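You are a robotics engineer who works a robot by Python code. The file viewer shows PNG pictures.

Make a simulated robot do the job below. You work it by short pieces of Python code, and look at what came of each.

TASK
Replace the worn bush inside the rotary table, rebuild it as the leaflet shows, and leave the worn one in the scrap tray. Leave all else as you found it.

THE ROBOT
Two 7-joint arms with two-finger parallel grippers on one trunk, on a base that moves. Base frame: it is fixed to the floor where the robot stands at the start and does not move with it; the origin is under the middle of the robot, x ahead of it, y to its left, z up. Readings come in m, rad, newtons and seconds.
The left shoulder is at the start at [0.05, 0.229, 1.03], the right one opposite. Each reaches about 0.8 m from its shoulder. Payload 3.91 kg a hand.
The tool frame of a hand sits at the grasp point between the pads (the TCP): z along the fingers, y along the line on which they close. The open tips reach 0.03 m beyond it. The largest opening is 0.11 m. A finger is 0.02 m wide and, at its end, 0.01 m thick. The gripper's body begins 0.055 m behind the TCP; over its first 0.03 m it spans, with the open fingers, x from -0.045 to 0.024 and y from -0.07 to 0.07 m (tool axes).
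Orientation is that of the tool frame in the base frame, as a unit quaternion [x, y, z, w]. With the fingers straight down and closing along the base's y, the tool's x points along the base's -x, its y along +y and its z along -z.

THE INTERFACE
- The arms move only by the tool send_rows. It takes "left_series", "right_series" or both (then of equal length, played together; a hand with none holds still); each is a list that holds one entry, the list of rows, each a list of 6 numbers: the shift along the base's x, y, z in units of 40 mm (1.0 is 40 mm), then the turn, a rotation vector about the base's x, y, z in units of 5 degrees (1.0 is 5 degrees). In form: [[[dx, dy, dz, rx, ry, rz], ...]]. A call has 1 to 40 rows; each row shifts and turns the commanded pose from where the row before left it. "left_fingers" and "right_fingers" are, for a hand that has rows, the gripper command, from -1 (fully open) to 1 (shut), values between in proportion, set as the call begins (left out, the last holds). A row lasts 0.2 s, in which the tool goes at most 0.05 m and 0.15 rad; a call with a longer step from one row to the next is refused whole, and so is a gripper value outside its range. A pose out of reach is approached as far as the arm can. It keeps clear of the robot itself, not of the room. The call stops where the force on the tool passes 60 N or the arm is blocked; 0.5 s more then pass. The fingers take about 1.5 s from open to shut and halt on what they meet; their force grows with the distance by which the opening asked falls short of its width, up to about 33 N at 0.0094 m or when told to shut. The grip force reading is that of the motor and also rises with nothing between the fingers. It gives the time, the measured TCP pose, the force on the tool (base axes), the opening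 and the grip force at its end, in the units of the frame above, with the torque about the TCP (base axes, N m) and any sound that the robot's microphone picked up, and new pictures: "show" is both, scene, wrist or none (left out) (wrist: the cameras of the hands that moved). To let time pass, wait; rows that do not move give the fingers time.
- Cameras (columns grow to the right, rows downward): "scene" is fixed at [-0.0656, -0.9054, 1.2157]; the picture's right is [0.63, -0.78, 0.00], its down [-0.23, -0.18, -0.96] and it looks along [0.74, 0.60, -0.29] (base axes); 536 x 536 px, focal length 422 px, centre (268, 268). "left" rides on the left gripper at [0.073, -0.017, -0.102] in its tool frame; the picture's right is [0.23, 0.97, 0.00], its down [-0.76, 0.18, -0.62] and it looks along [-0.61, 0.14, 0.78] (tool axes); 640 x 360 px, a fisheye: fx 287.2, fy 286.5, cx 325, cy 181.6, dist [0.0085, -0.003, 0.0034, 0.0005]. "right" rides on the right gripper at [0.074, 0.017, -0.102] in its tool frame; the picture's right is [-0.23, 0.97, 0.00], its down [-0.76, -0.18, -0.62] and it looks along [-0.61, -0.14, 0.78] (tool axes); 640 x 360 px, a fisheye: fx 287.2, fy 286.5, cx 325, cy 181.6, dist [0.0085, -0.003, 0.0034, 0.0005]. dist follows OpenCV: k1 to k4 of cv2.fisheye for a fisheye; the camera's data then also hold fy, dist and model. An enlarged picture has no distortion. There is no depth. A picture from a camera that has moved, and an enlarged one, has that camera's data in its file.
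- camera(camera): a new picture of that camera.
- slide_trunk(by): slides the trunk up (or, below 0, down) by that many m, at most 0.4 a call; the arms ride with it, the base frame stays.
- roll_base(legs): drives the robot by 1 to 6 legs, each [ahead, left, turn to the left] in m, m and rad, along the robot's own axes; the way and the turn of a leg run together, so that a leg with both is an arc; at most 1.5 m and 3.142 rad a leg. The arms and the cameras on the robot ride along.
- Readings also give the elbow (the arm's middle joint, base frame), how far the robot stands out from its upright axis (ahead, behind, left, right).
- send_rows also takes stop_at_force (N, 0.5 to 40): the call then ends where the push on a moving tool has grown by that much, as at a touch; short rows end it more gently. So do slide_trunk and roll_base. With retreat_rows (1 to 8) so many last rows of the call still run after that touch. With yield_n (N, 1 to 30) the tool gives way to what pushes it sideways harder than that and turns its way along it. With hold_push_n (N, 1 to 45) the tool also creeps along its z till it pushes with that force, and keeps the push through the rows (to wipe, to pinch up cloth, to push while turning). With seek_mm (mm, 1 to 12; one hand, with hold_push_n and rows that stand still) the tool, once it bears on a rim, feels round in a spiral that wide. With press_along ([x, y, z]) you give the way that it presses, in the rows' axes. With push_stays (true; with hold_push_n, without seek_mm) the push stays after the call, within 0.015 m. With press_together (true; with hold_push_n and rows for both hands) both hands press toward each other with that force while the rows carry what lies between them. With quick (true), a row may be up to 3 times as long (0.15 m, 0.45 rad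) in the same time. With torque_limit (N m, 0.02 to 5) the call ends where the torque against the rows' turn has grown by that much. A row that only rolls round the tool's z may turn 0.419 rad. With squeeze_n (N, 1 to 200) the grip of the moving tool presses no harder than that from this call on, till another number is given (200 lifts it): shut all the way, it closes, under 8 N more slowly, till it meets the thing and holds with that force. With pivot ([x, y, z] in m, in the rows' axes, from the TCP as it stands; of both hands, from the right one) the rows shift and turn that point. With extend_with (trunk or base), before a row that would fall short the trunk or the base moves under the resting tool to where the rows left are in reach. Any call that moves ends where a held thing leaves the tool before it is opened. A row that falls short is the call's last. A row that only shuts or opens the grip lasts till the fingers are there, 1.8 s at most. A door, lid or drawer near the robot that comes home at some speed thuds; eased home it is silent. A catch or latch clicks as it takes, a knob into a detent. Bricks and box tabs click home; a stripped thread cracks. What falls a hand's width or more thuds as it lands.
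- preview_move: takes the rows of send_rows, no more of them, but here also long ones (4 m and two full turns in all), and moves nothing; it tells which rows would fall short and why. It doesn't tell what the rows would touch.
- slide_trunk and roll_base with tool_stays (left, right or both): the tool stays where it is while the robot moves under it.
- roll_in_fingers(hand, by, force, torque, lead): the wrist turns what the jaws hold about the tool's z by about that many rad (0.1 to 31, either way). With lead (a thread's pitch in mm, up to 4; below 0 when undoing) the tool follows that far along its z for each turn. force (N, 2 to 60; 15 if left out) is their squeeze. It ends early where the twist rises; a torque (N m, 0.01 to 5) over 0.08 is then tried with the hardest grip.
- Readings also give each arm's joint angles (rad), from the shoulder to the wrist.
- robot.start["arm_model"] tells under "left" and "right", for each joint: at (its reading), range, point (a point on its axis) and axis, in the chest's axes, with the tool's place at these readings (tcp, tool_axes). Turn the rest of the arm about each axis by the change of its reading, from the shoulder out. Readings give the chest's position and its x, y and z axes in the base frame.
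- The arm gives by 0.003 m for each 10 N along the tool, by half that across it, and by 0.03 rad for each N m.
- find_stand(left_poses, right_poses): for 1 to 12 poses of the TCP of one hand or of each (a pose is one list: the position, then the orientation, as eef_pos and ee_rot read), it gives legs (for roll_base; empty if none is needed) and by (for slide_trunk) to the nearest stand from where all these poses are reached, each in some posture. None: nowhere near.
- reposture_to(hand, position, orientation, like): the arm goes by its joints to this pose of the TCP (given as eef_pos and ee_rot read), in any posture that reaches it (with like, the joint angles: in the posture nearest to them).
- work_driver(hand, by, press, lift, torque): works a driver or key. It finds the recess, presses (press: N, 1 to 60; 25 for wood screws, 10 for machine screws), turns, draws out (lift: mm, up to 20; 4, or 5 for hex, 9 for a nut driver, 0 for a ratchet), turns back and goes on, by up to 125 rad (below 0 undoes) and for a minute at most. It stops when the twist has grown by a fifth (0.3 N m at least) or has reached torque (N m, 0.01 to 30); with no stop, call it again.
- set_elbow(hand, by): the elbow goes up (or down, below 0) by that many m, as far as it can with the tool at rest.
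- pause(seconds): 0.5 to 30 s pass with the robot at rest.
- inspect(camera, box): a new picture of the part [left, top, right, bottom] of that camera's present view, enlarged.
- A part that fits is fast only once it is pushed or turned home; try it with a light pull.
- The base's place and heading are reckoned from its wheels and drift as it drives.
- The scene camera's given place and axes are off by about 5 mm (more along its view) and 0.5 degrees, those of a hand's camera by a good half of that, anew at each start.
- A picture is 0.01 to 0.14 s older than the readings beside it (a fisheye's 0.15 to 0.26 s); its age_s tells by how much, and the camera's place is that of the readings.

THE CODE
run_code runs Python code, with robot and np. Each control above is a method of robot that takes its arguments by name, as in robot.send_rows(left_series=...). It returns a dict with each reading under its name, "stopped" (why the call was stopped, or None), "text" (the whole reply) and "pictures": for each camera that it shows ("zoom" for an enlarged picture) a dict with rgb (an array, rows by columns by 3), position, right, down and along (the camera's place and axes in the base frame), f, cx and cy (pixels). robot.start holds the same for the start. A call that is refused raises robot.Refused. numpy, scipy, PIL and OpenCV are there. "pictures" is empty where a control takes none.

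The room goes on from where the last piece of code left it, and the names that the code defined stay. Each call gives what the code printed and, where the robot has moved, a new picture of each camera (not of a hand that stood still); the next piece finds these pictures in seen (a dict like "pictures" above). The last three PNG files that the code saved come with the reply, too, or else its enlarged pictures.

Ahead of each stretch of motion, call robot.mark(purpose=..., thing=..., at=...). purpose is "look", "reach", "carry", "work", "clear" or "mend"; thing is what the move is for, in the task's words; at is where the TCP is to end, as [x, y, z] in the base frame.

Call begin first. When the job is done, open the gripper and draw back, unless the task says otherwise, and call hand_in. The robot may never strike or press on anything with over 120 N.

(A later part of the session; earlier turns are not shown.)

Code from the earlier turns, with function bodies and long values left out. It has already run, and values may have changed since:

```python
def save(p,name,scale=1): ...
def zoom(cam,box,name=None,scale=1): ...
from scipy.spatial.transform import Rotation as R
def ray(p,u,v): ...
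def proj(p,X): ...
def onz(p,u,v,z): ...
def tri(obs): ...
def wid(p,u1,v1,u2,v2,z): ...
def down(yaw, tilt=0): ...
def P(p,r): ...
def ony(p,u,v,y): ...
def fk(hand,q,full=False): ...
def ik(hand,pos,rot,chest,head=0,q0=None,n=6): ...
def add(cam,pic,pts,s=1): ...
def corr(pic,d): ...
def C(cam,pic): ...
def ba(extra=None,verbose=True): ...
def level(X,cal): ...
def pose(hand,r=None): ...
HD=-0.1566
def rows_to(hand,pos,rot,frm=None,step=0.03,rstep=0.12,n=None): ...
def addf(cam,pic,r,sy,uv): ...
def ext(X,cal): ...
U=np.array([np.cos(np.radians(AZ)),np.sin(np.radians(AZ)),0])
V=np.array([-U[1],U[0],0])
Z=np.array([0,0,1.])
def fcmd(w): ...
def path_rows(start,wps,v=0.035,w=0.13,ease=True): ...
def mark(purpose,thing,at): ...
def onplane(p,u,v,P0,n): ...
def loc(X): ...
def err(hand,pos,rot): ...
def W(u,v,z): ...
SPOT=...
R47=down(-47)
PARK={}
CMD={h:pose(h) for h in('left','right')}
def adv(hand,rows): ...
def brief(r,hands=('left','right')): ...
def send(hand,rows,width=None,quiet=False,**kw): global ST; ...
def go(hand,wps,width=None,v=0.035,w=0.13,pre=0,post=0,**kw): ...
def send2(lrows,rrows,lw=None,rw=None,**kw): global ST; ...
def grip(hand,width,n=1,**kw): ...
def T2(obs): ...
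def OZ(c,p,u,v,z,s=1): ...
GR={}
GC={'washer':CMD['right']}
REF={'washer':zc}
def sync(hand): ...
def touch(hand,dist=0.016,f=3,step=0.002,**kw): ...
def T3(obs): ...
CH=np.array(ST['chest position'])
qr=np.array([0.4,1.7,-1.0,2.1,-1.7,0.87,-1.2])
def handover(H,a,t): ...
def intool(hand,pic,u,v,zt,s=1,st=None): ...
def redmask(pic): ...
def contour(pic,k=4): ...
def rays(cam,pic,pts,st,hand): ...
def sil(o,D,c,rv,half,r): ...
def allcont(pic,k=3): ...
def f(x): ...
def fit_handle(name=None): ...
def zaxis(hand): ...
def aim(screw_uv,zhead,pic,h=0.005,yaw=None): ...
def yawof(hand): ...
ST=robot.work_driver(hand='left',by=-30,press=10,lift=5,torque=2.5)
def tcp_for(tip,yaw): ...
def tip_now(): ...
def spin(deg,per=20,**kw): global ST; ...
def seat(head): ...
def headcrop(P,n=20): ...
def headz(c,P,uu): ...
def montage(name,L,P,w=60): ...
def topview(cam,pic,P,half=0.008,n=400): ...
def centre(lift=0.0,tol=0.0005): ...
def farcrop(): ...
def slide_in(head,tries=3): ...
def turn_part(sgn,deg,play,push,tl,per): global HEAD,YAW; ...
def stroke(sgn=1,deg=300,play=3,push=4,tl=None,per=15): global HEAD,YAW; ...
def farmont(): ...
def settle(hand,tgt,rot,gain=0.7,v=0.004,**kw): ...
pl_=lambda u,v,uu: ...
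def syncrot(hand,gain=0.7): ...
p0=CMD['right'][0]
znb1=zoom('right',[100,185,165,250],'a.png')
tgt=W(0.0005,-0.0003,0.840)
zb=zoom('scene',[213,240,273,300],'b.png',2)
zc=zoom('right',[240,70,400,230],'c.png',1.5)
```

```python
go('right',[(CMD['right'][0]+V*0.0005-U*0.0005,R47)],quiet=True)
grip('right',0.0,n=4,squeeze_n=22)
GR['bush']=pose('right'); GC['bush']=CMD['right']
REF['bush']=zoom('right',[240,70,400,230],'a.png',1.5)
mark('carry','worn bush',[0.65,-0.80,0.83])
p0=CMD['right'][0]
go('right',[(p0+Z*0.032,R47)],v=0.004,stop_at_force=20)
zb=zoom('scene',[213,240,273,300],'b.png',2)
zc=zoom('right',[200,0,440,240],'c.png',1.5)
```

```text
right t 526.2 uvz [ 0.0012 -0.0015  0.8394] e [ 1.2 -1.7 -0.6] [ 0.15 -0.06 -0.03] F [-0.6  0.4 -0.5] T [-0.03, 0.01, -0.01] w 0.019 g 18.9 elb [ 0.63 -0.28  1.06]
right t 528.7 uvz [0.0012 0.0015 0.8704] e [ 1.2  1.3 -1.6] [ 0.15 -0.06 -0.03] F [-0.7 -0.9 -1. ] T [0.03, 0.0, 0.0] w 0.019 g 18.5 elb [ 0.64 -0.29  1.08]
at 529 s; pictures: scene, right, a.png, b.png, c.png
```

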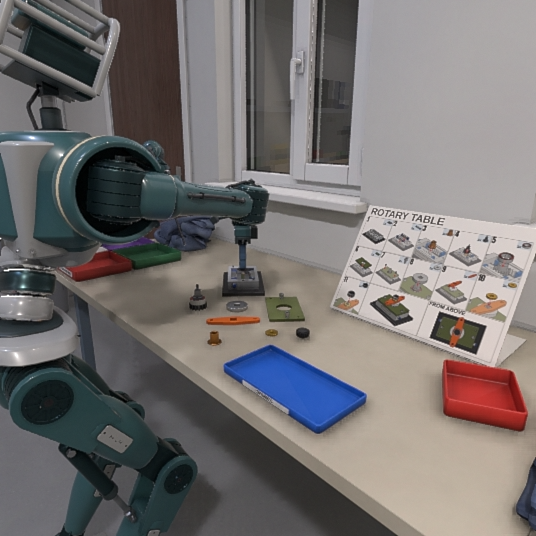

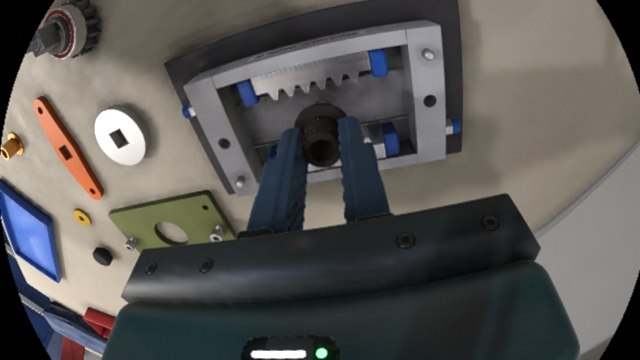

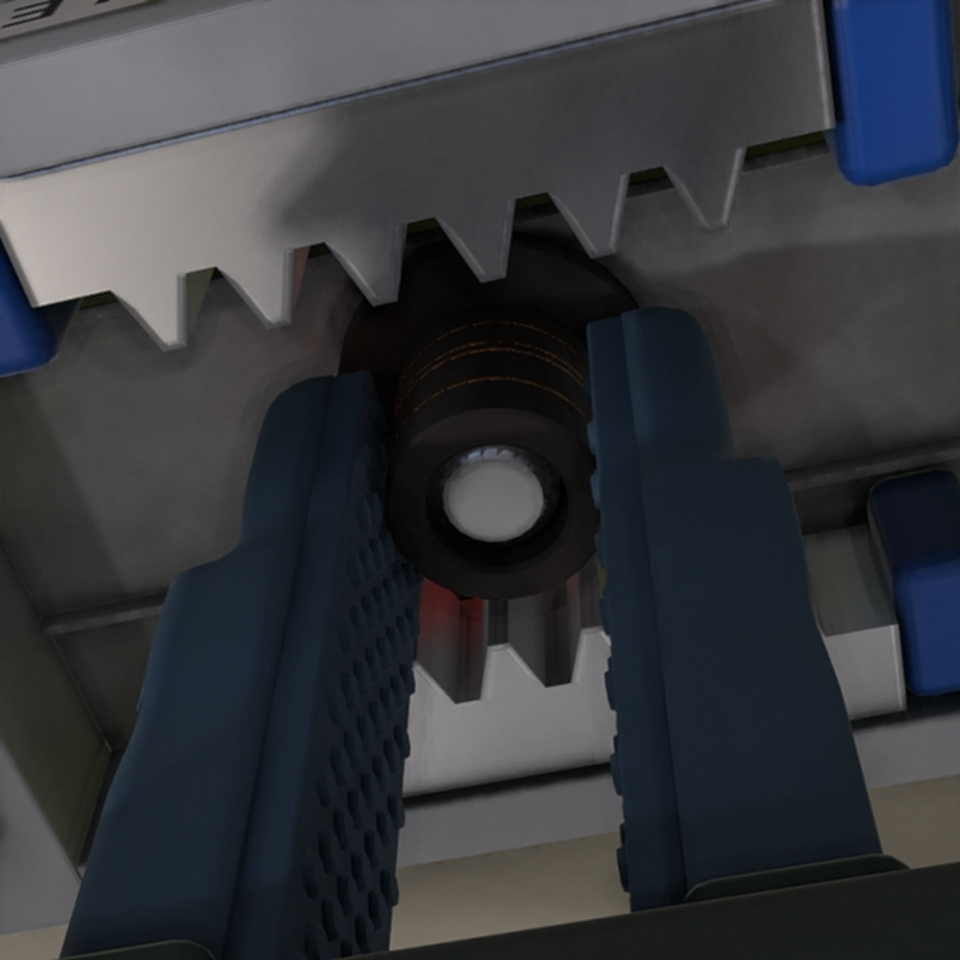

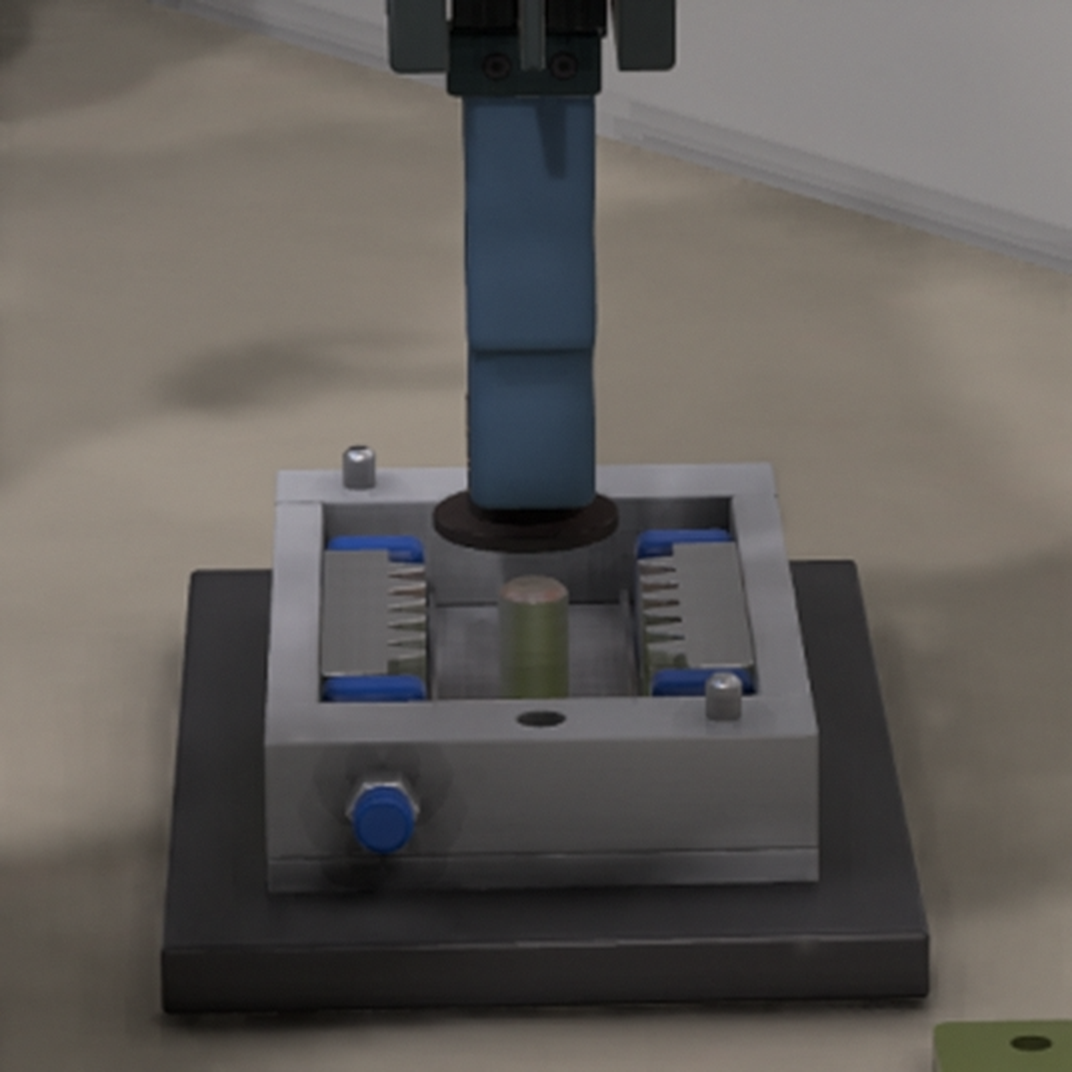

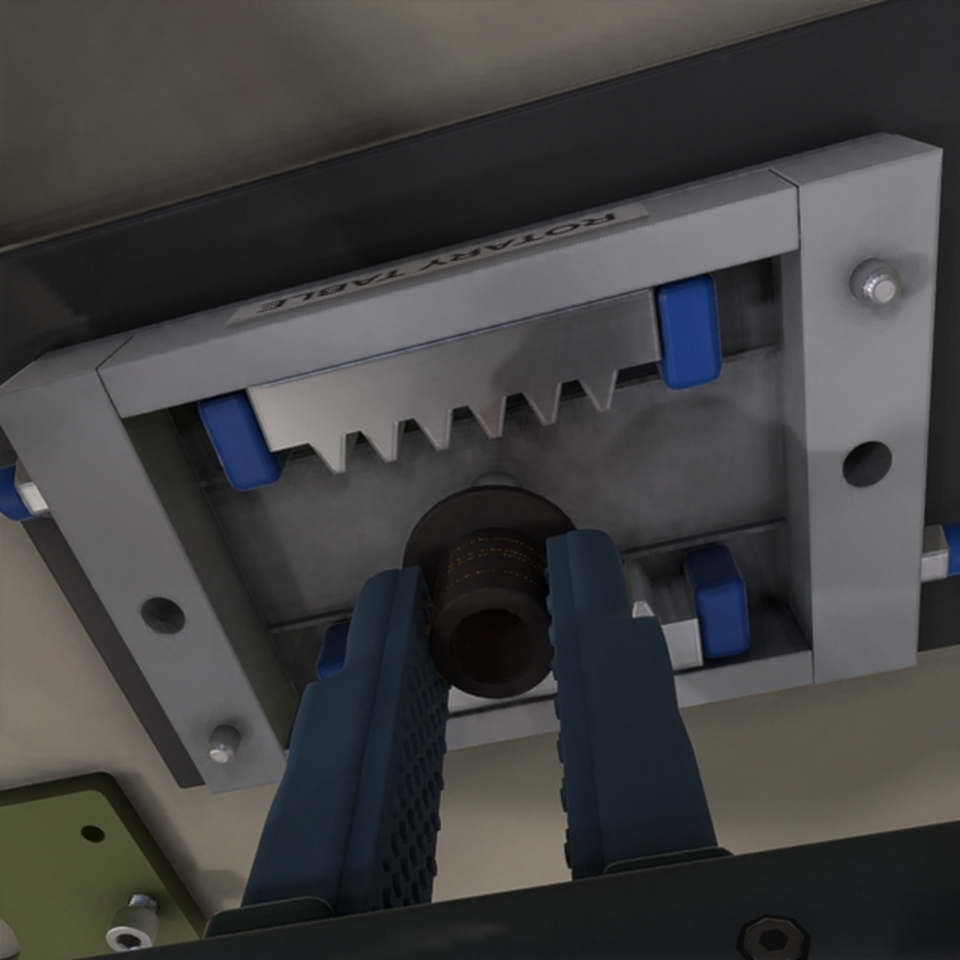

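```python
REF['bush_up']=(zb,zc,pose('right'))
zs2=zoom('scene',[426,340,536,450]); sc2=C('scene',zs2)
b1=onz(sc2,92,370,0.78);b2=onz(sc2,478,445,0.78);print(b1,b2)
for h in (0.81,0.815,0.82): print(h,[onz(sc2,u,v,h)[:2].round(3) for u,v in((100,283),(495,358),(425,150),(90,97))])
S=C('scene',seen['scene'])
print('leaflet bottom',onz(S,331,307,0.78),onz(S,493,366,0.78),'cloth',onz(S,516,512,0.79))
for t in (0,10,15,20):
    rs=down(-62,t); ps=np.array([0.645,-0.80,0.825])
    q,e,m=ik('right',ps,rs,CH,HD,q0=qr,n=1);print(t,q.round(2),round(e,2),round(m,2))
```

```text
[ 0.5904 -0.7608  0.78  ] [ 0.6301 -0.8696  0.78  ]
0.81 [array([ 0.596, -0.758]), array([ 0.634, -0.869]), array([ 0.763, -0.827]), array([ 0.723, -0.716])]
0.815 [array([ 0.588, -0.76 ]), array([ 0.626, -0.869]), array([ 0.753, -0.828]), array([ 0.713, -0.718])]
0.82 [array([ 0.58 , -0.761]), array([ 0.617, -0.869]), array([ 0.743, -0.829]), array([ 0.704, -0.721])]
leaflet bottom [ 0.8777 -0.3748  0.78  ] [ 0.818  -0.7865  0.78  ] cloth [ 0.4405 -0.8877  0.79  ]
0 [ 1.25  0.95 -1.35  0.18 -1.57  1.34 -3.  ] 1.31 0.0
10 [ 1.19  1.13 -1.4   0.56 -1.57  1.18 -2.79] 0.01 0.21
15 [ 1.17  1.22 -1.43  0.75 -1.61  1.08 -2.66] 0.01 0.34
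20 [ 1.07  1.28 -1.32  0.89 -1.73  1.   -2.55] 0.01 0.45
at 529 s; pictures: 363_zoom.png
```

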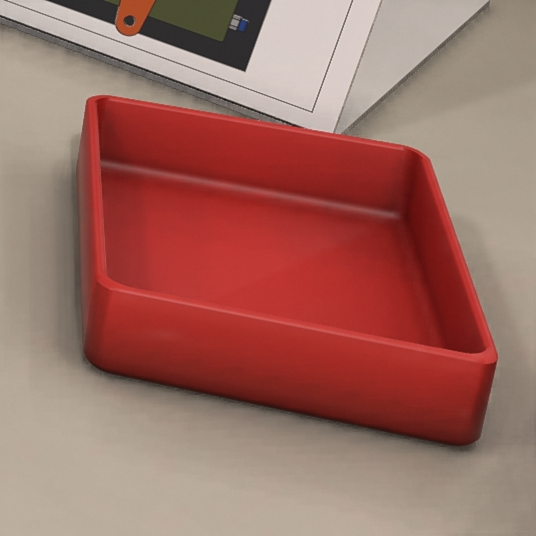

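```python
RS=down(-60,14)*R.from_euler('z',14,degrees=True)
hs=np.array([0.652,-0.780,0.885])
rows=path_rows(CMD['right'],[(p0+Z*0.055,R47),(np.array([0.78,-0.20,0.92]),R47),(np.array([0.68,-0.5,0.92]),down(-60,3)),(hs,RS)],v=0.04)
print(len(rows),robot.preview_move(right_series=[rows+rows_to('right',hs-Z*0.065,RS,frm=(hs,RS))])['text'])
if 'every row' in robot.preview_move(right_series=[rows+rows_to('right',hs-Z*0.065,RS,frm=(hs,RS))])['text']:
    send('right',rows)
    zc=zoom('right',[190,0,450,240],'c.png',1.5)
    zb=zoom('scene',[416,310,536,440],'b.png',1.5)
```

```text
22 every row is in reach
right t 533.6 uvz [-0.6218 -0.3784  0.8862] e [ 1.7 -1.2  1.2] [-0.1   0.03  0.05] F [ 0.6  0.5 -1.3] T [0.02, 0.0, 0.02] w 0.019 g 18.8 elb [ 0.38 -0.57  1.11]
at 534 s; pictures: scene, right, c.png, b.png
```

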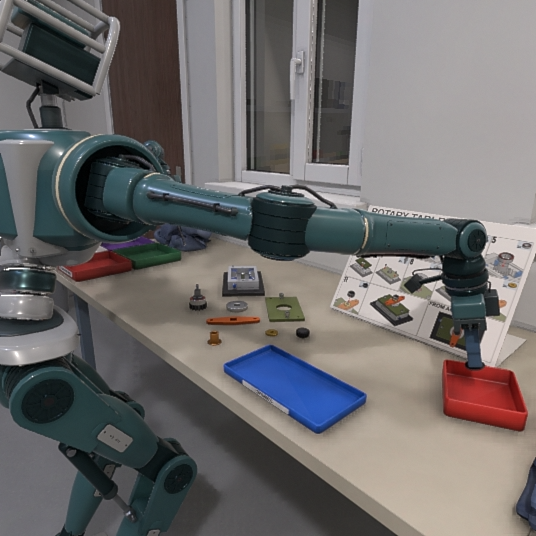

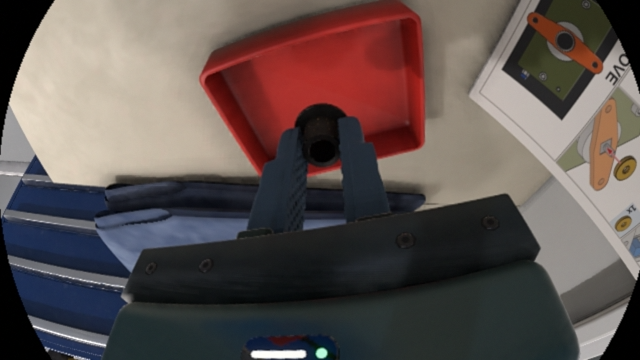

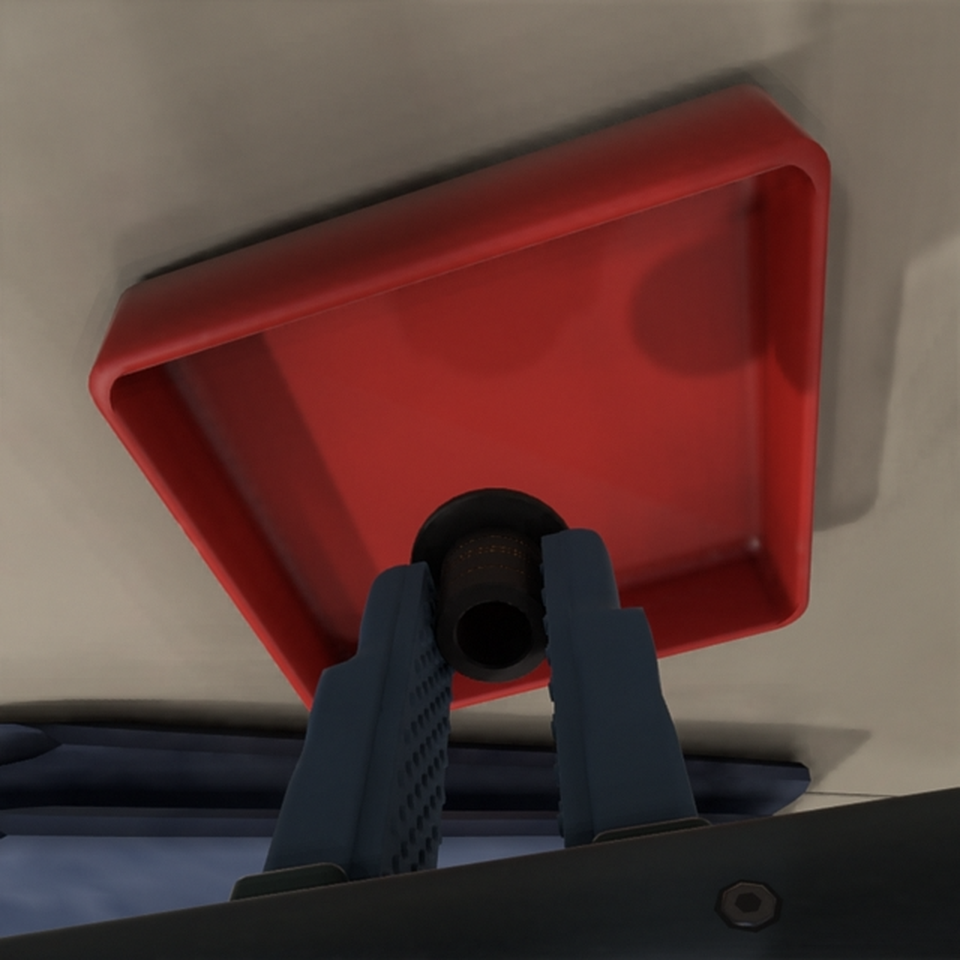

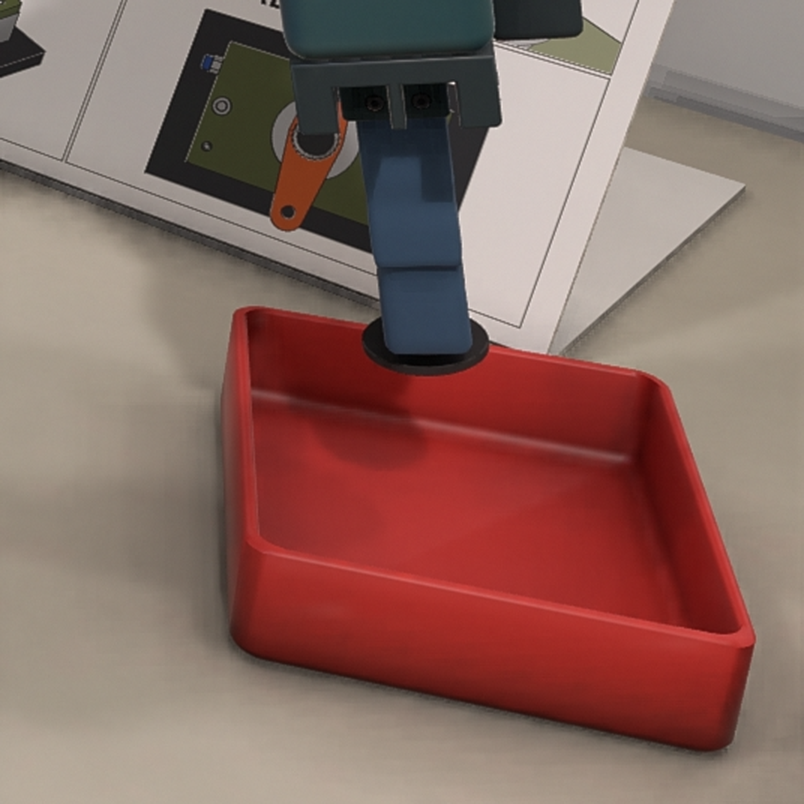

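```python
print([onz(C('right',zc),u/1.5,v/1.5,0.8135).round(3) for u,v in((90,375),(830,140),(808,620))],pose('right')[0]+pose('right')[1].apply([0,0,0.039]))
go('right',[(np.r_[hs[:2],0.838],RS)],v=0.02)
touch('right',0.02,f=3)
if ST['stopped']:
    mark('clear','worn bush',np.r_[hs[:2],0.89])
    grip('right',0.04)
zc=zoom('right',[190,0,450,240],'c.png',1.5)
zb=zoom('scene',[416,310,536,440],'b.png',1.5)
print('new bush',loc(onz(C('right',znb1),277,388,0.8035)),loc(onz(C('right',znb1),371,272,0.7825)))
```

```text
[array([ 0.585, -0.768,  0.814]), array([ 0.714, -0.727,  0.814]), array([ 0.75 , -0.837,  0.814])] [ 0.6589 -0.7879  0.8484]
right t 535.0 uvz [-0.6226 -0.3766  0.837 ] e [ 1.   0.6 -1. ] [-0.1   0.03  0.05] F [-0.1  0.1  0.2] T [-0.01, 0.0, -0.01] w 0.019 g 18.7 elb [ 0.4  -0.57  1.09]
right t 537.0 uvz [-0.621  -0.3767  0.8262] e [2.5 0.5 0. ] [-0.1   0.03  0.05] F [-0.9 -0.4  0.5] T [0.01, 0.02, -0.01] w 0.019 g 18.7 elb [ 0.4  -0.57  1.09]
  >> ["stopped in row 8 (right hand): the force on the tool changed by as much as was asked; the commanded pose now lies on the row's line, as far along as the tool got"]
right t 537.5 uvz [-0.6217 -0.3771  0.8265] e [1.8 0.1 0.3] [-0.1   0.03  0.05] F [ 0.2 -0.1 -0.6] T [0.0, -0.01, -0.04] w 0.0401 g 0.1 elb [ 0.4  -0.57  1.09]
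new bush [-0.3722  0.0728  0.8035] [-0.372   0.0735  0.7825]
at 538 s; pictures: scene, right, c.png, b.png
```

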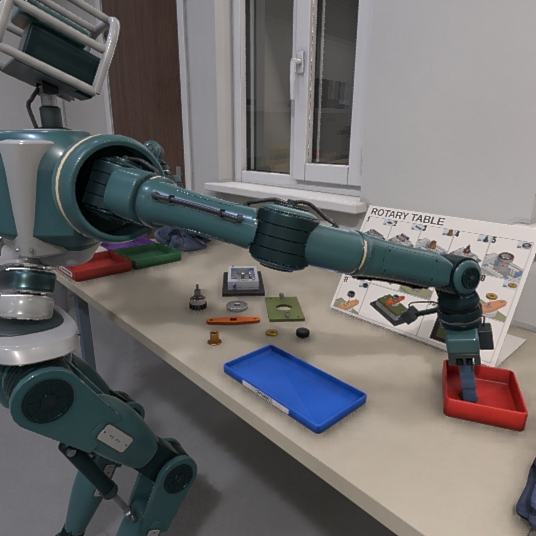

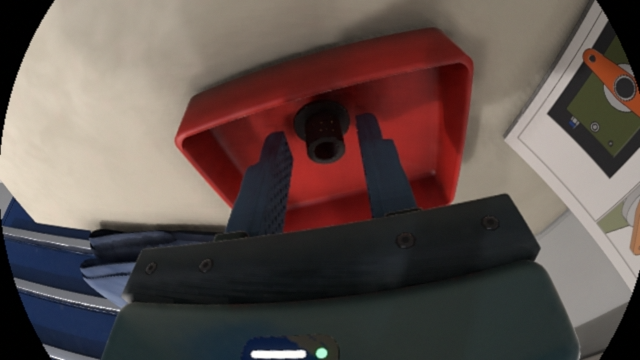

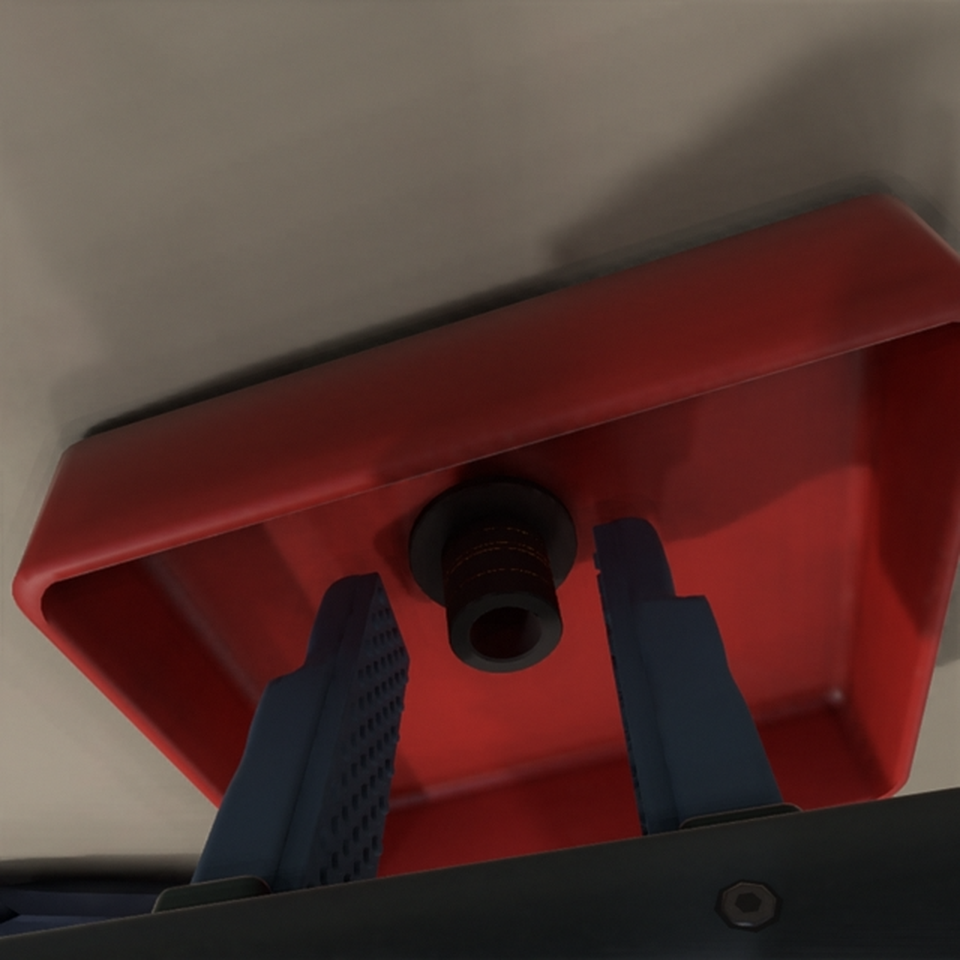

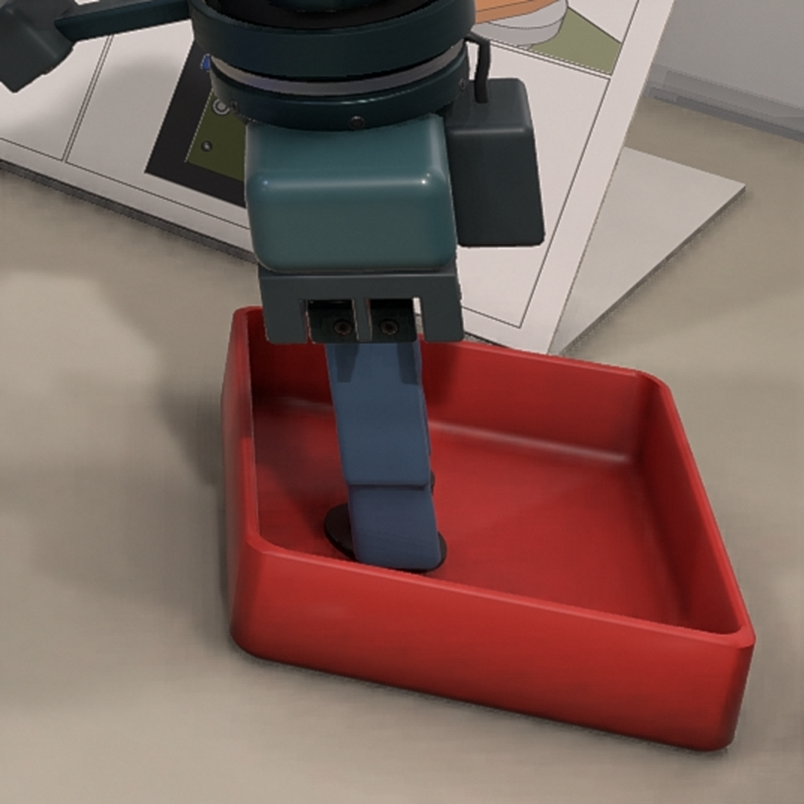

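```python
nb=W(-0.372,0.073,0.8195)
wps=[(np.r_[hs[:2],0.885],RS),(np.array([0.63,-0.58,0.90]),down(-58,3)),(W(-0.365,-0.04,0.865),R47),(W(-0.372,0.025,0.826),R47)]
rows=path_rows(CMD['right'],wps,v=0.035)
r2=path_rows(wps[-1],[(nb,R47)],v=0.012)
r3=path_rows((nb,R47),[(nb+Z*0.004,R47),(W(-0.345,0.055,0.84),R47),(W(-0.28,0.03,0.88),R47)],v=0.015)
print(len(rows),len(r2),len(r3),robot.preview_move(right_series=[rows+r2+r3])['text'])
```

```text
19 7 11 every row is in reach
at 538 s; pictures: scene
```

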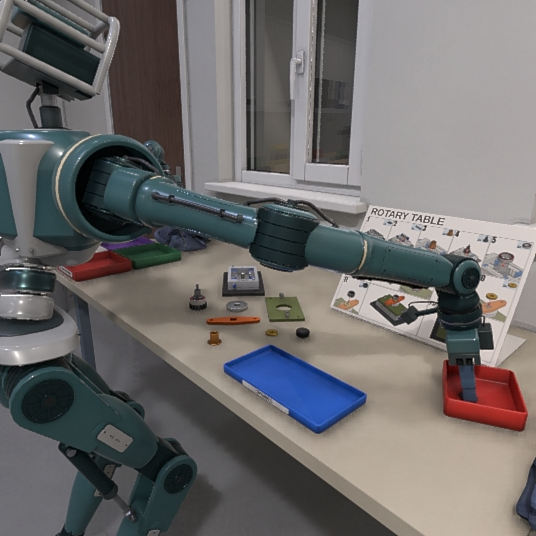

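```python
mark('reach','new bush',nb)
send('right',rows)
print(ST['right_joint angles'])
zc=zoom('right',[230,0,410,180],'c.png',1.5)
zb=zoom('scene',[190,290,270,370],'b.png',1.5)
```

```text
right t 541.7 uvz [-0.3713  0.0255  0.8249] e [ 0.7  0.5 -1.1] [ 0.09 -0.21 -0.03] F [-0.1  0.4  0. ] T [-0.02, 0.01, 0.01] w 0.0401 g 0.1 elb [ 0.4  -0.56  1.07]
[1.091, 1.197, -1.553, 2.384, -2.009, 1.405, -1.257]
at 542 s; pictures: scene, right, c.png, b.png
```

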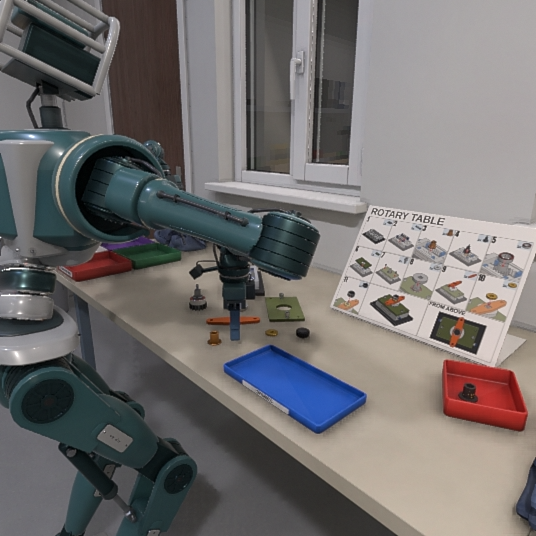

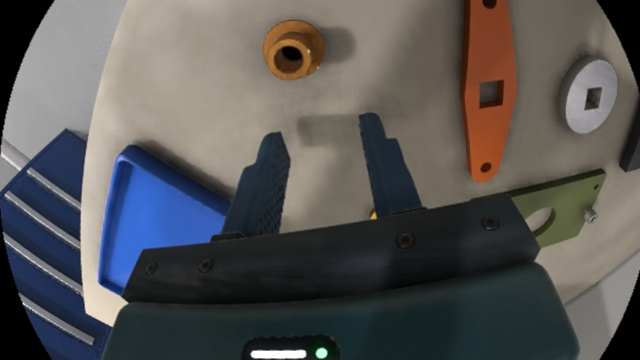

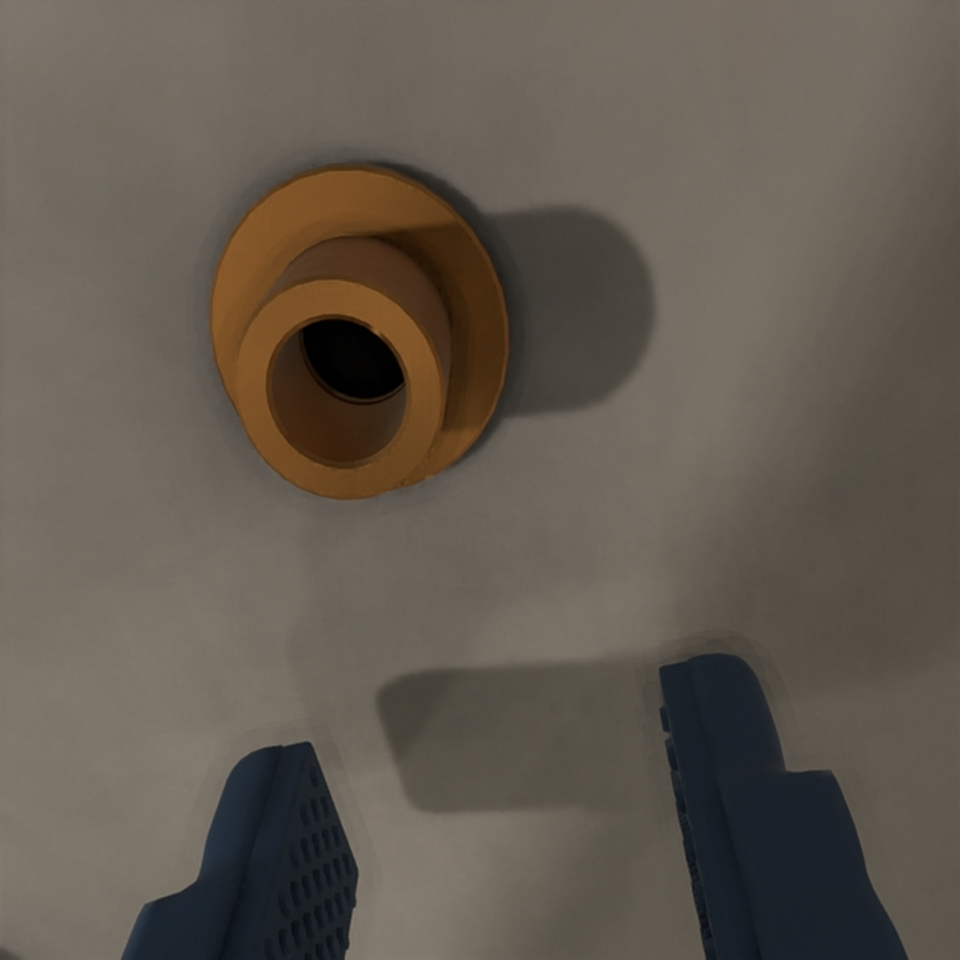

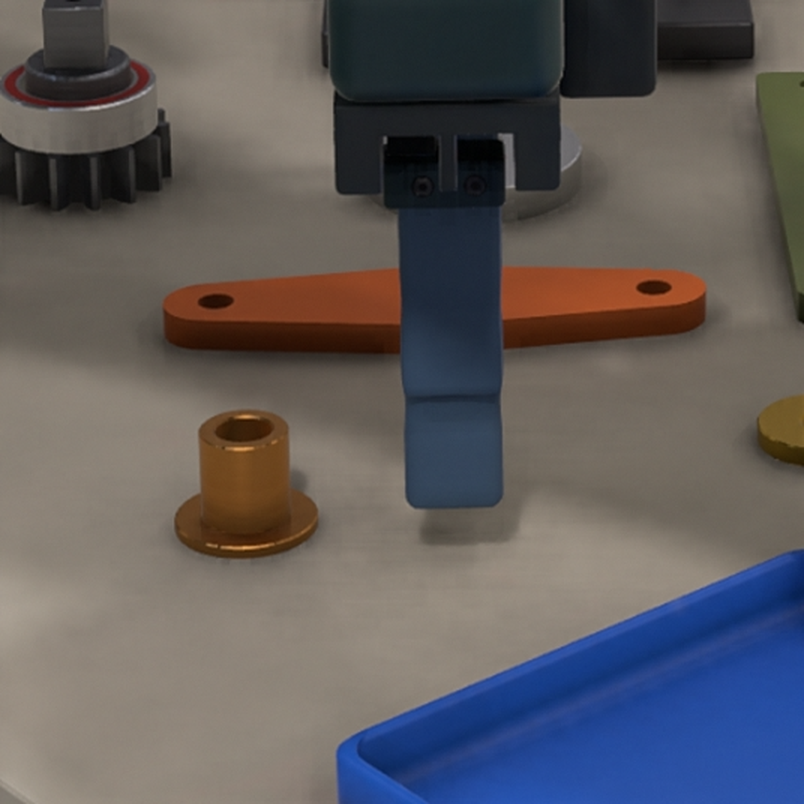

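```python
a=OZ('right',zc,339,390,0.8035,1.5); b=OZ('right',zc,359,325,0.782,1.5); print(a,b)
nb=W((a[0]+b[0])/2,(a[1]+b[1])/2,0.8195)
settle('right',nb,R47,v=0.01,gain=0.5)
zc=zoom('right',[240,70,400,230],'c.png',1.5)
zb=zoom('scene',[190,300,250,360],'b.png',1.5)
```

```text
[-0.3754  0.0717  0.8035] [-0.3751  0.0729  0.782 ]
right t 543.6 uvz [-0.3754  0.0721  0.8206] e [-0.1 -0.2  1.1] [ 0.05 -0.11  0.08] F [ 0.4  0.9 -0.6] T [-0.01, 0.02, -0.01] w 0.0401 g 0.1 elb [ 0.41 -0.56  1.05]
at 544 s; pictures: scene, right, c.png, b.png
```

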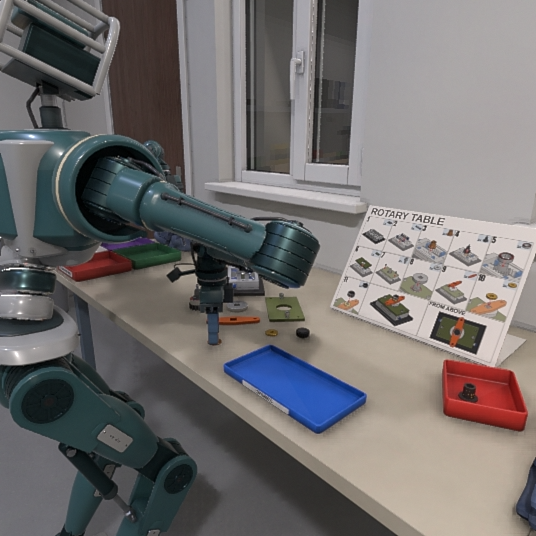

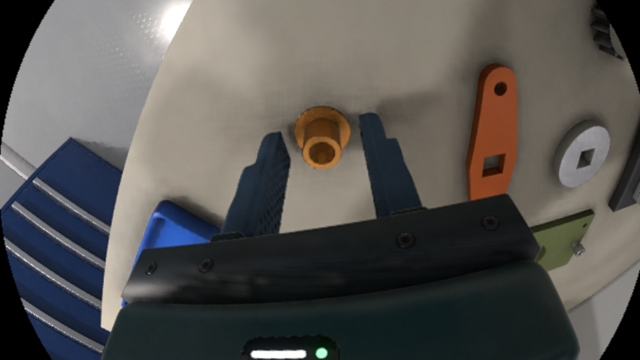

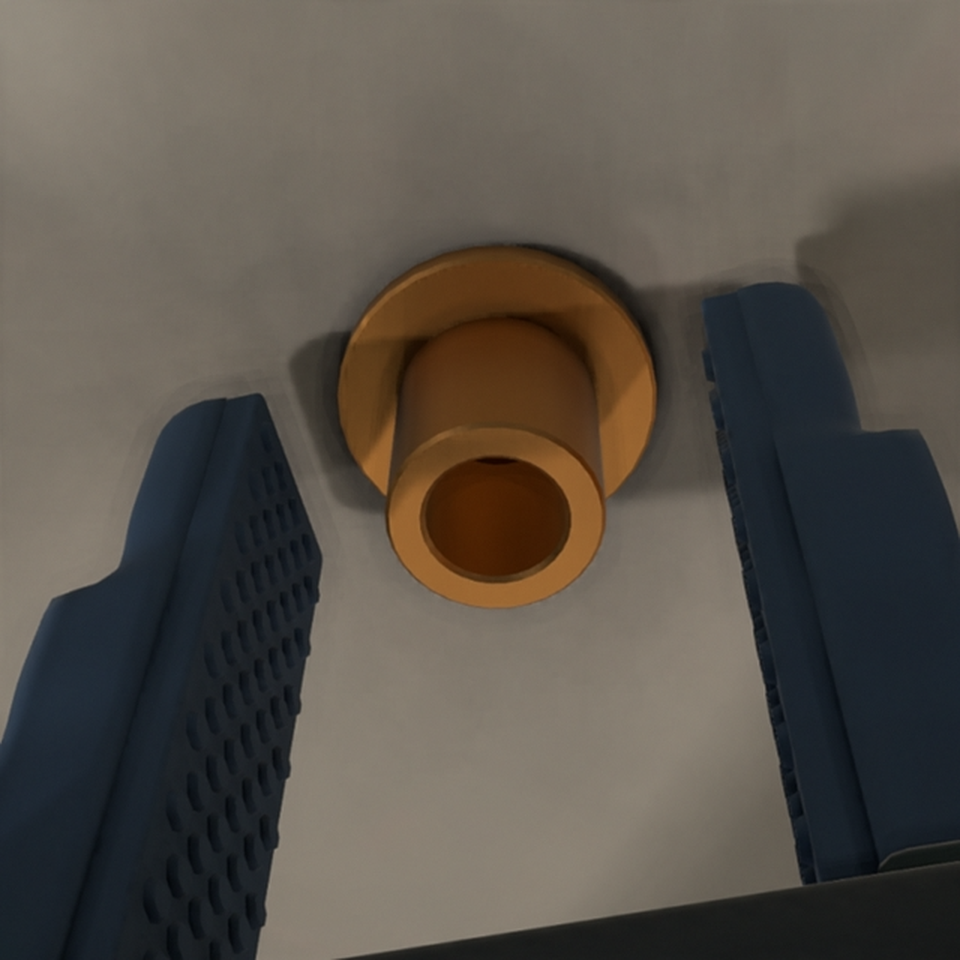

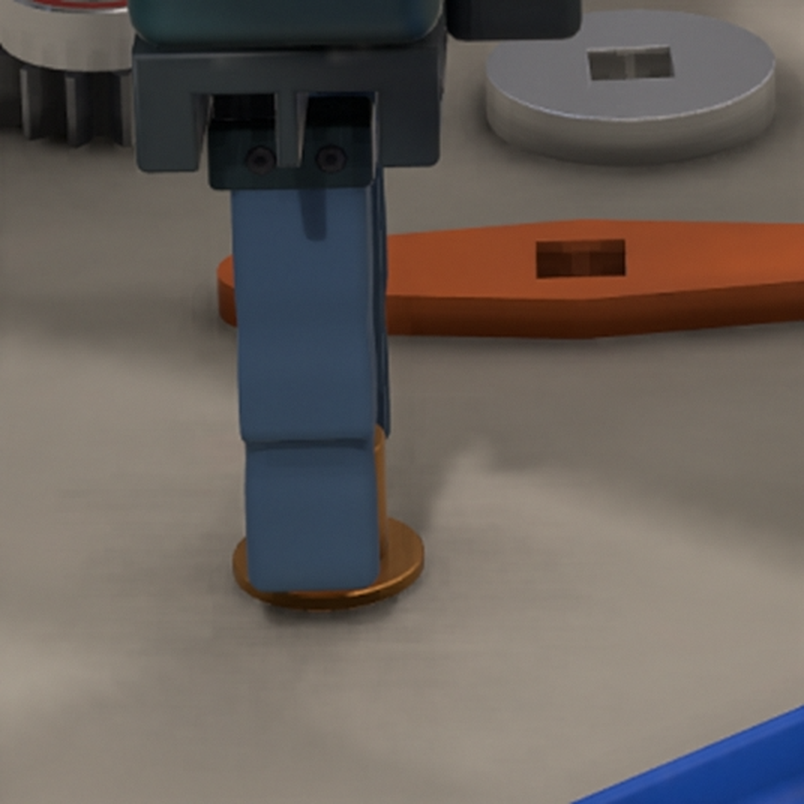

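```python
grip('right',0.0,n=4,squeeze_n=22)
GR['newbush']=pose('right')
tgt=W(0.001,-0.0003,0.8665)
mark('carry','new bush',W(0.001,-0.0003,0.8405))
p0=CMD['right'][0]
go('right',[(p0+Z*0.005,R47),(W(-0.345,0.055,0.84),R47),(W(-0.28,0.03,0.875),R47),(W(-0.06,0.0,0.895),R47),(tgt+Z*0.022,R47),(tgt+Z*0.01,R47)],v=0.025)
settle('right',tgt,R47)
zb=zoom('scene',[220,250,266,296],'b.png',2)
zc=zoom('right',[200,0,440,240],'c.png',1.5)
```

```text
right t 545.7 uvz [-0.3752  0.0721  0.8206] e [ 0.  -0.2  1.1] [ 0.05 -0.11  0.08] F [-0.4 -2.1 -0.2] T [0.01, 0.02, 0.01] w 0.0186 g 19.3 elb [ 0.41 -0.56  1.06]
right t 550.0 uvz [ 0.0004 -0.0017  0.8765] e [-0.6 -1.4 -0. ] [-0.37 -0.29 -0.03] F [-0.7 -0.   0.1] T [0.0, 0.02, 0.0] w 0.0186 g 19.5 elb [ 0.64 -0.29  1.07]
right t 551.5 uvz [0.001  0.0003 0.8681] e [-0.   0.6  1.6] [-0.37 -0.29 -0.03] F [-0.4  0.3 -0.8] T [0.01, -0.01, -0.02] w 0.0186 g 19.4 elb [ 0.64 -0.29  1.07]
at 551 s; pictures: scene, right, b.png, c.png
```

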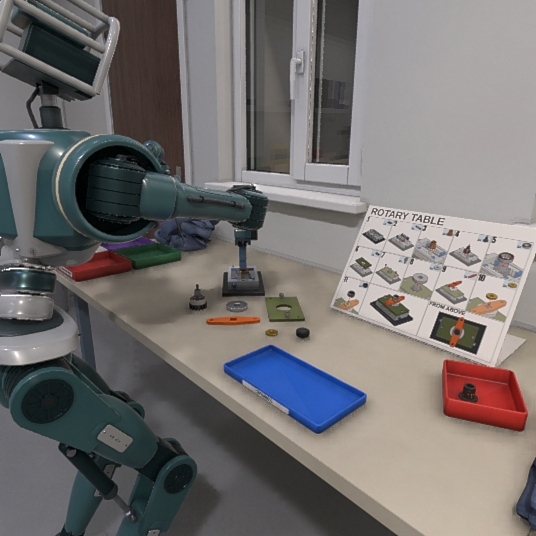

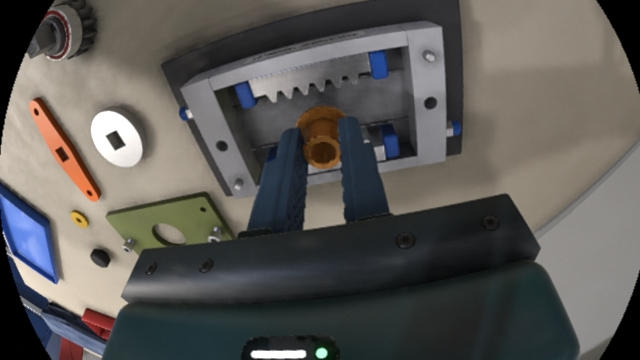

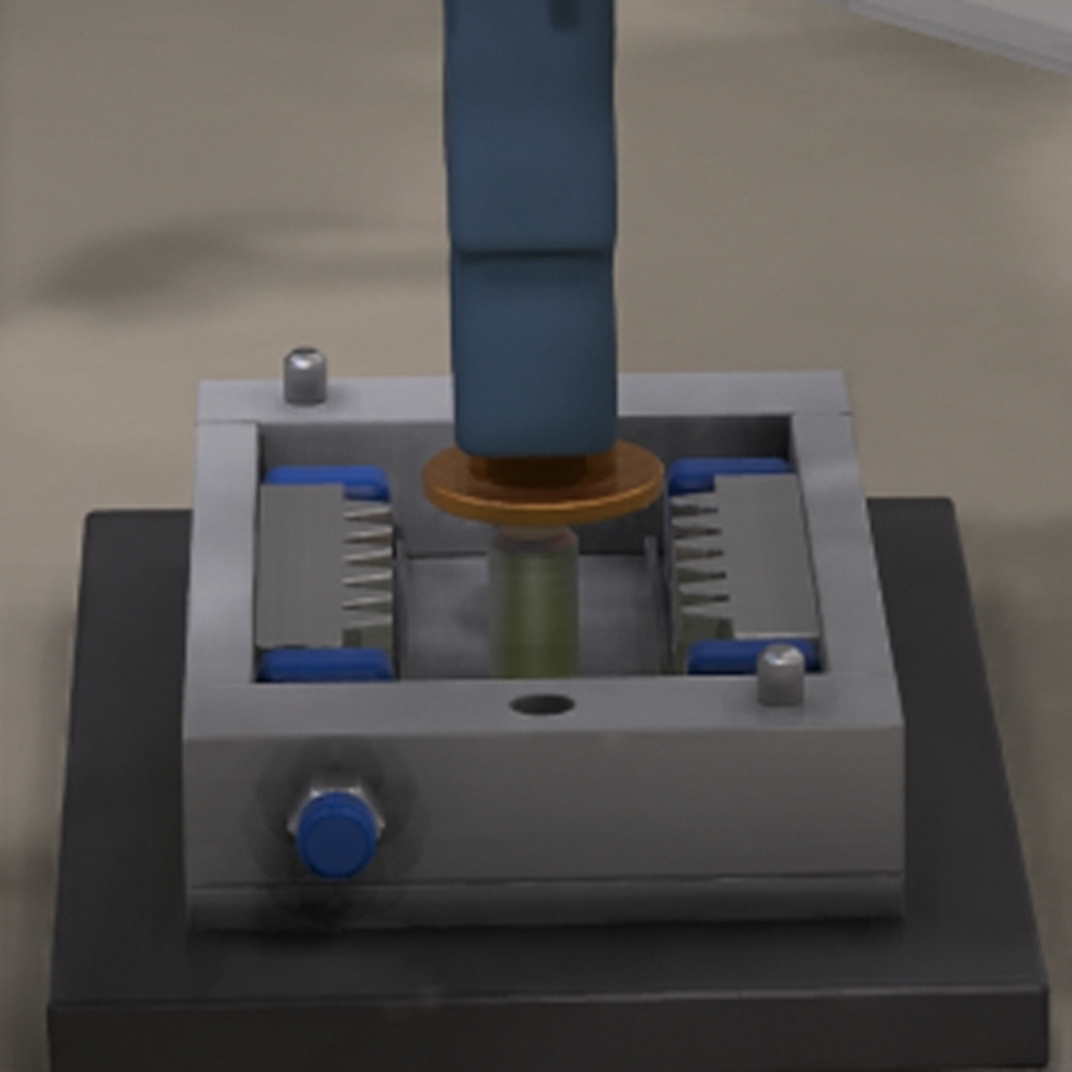

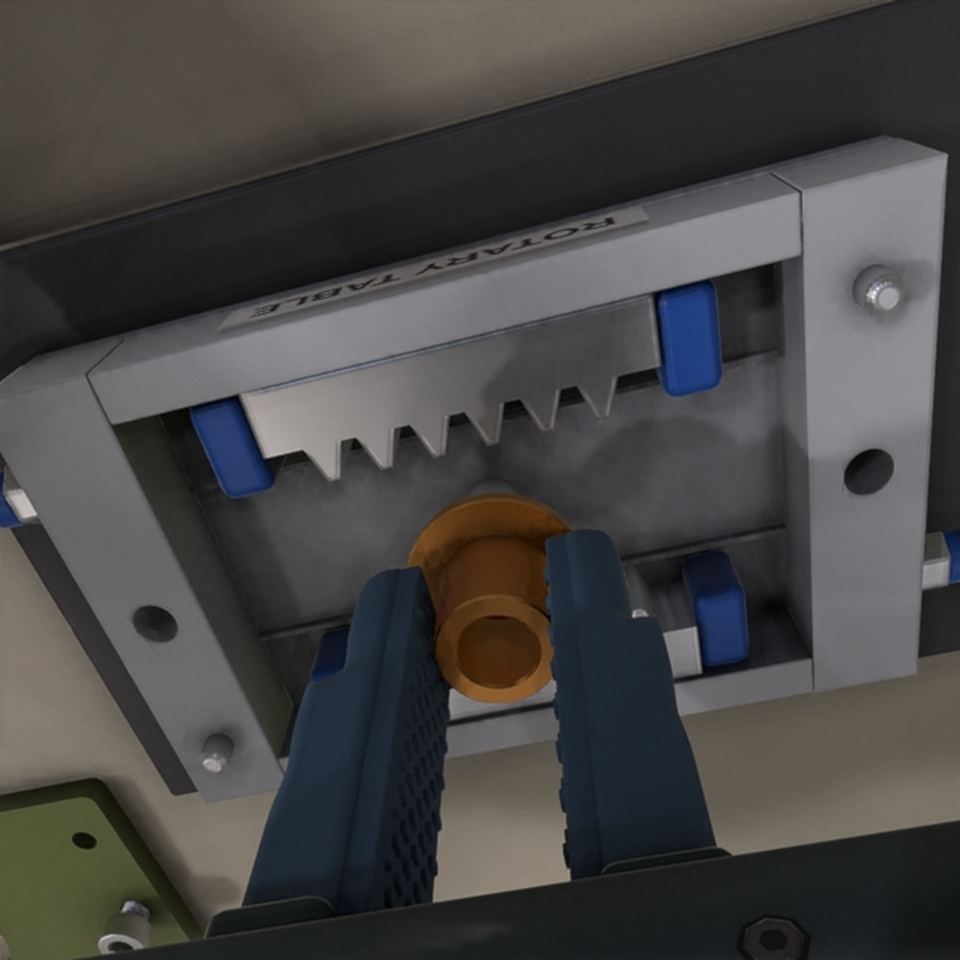

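```python
h1=OZ('right',zc,154,623,0.8206,1.5);h2=OZ('right',zc,869,471,0.8206,1.5);bt=OZ('right',zc,497,648,0.851,1.5);print((h1+h2)/2,np.linalg.norm(h1-h2),bt)
du=((h1+h2)/2-bt)[0]
syncrot('right')
go('right',[(CMD['right'][0]+V*0.0016+U*du-Z*0.002,R47)])
touch('right',0.030,f=6)
zb=zoom('scene',[220,250,266,296],'b.png',2)
zc=zoom('right',[240,70,400,230],'c.png',1.5)
```

```text
[0.0008 0.001  0.8206] 0.1280003515620172 [0.0013 0.0003 0.851 ]
right t 552.0 uvz [0.0019 0.002  0.8652] e [1.4 0.7 0.7] [0.32 0.14 0.12] F [-0.1 -0.1 -0.8] T [-0.02, 0.02, -0.01] w 0.0186 g 19.5 elb [ 0.63 -0.28  1.07]
right t 555.6 uvz [0.0001 0.0013 0.8402] e [-0.4 -0.   0. ] [0.11 0.05 0.12] F [-1.2 -1.2  0.6] T [-0.05, -0.02, 0.01] w 0.0186 g 19.4 elb [ 0.63 -0.28  1.06]
  >> ["stopped in row 15 (right hand): the force on the tool changed by as much as was asked; the commanded pose now lies on the row's line, as far along as the tool got"]
at 556 s; pictures: scene, right, b.png, c.png
```

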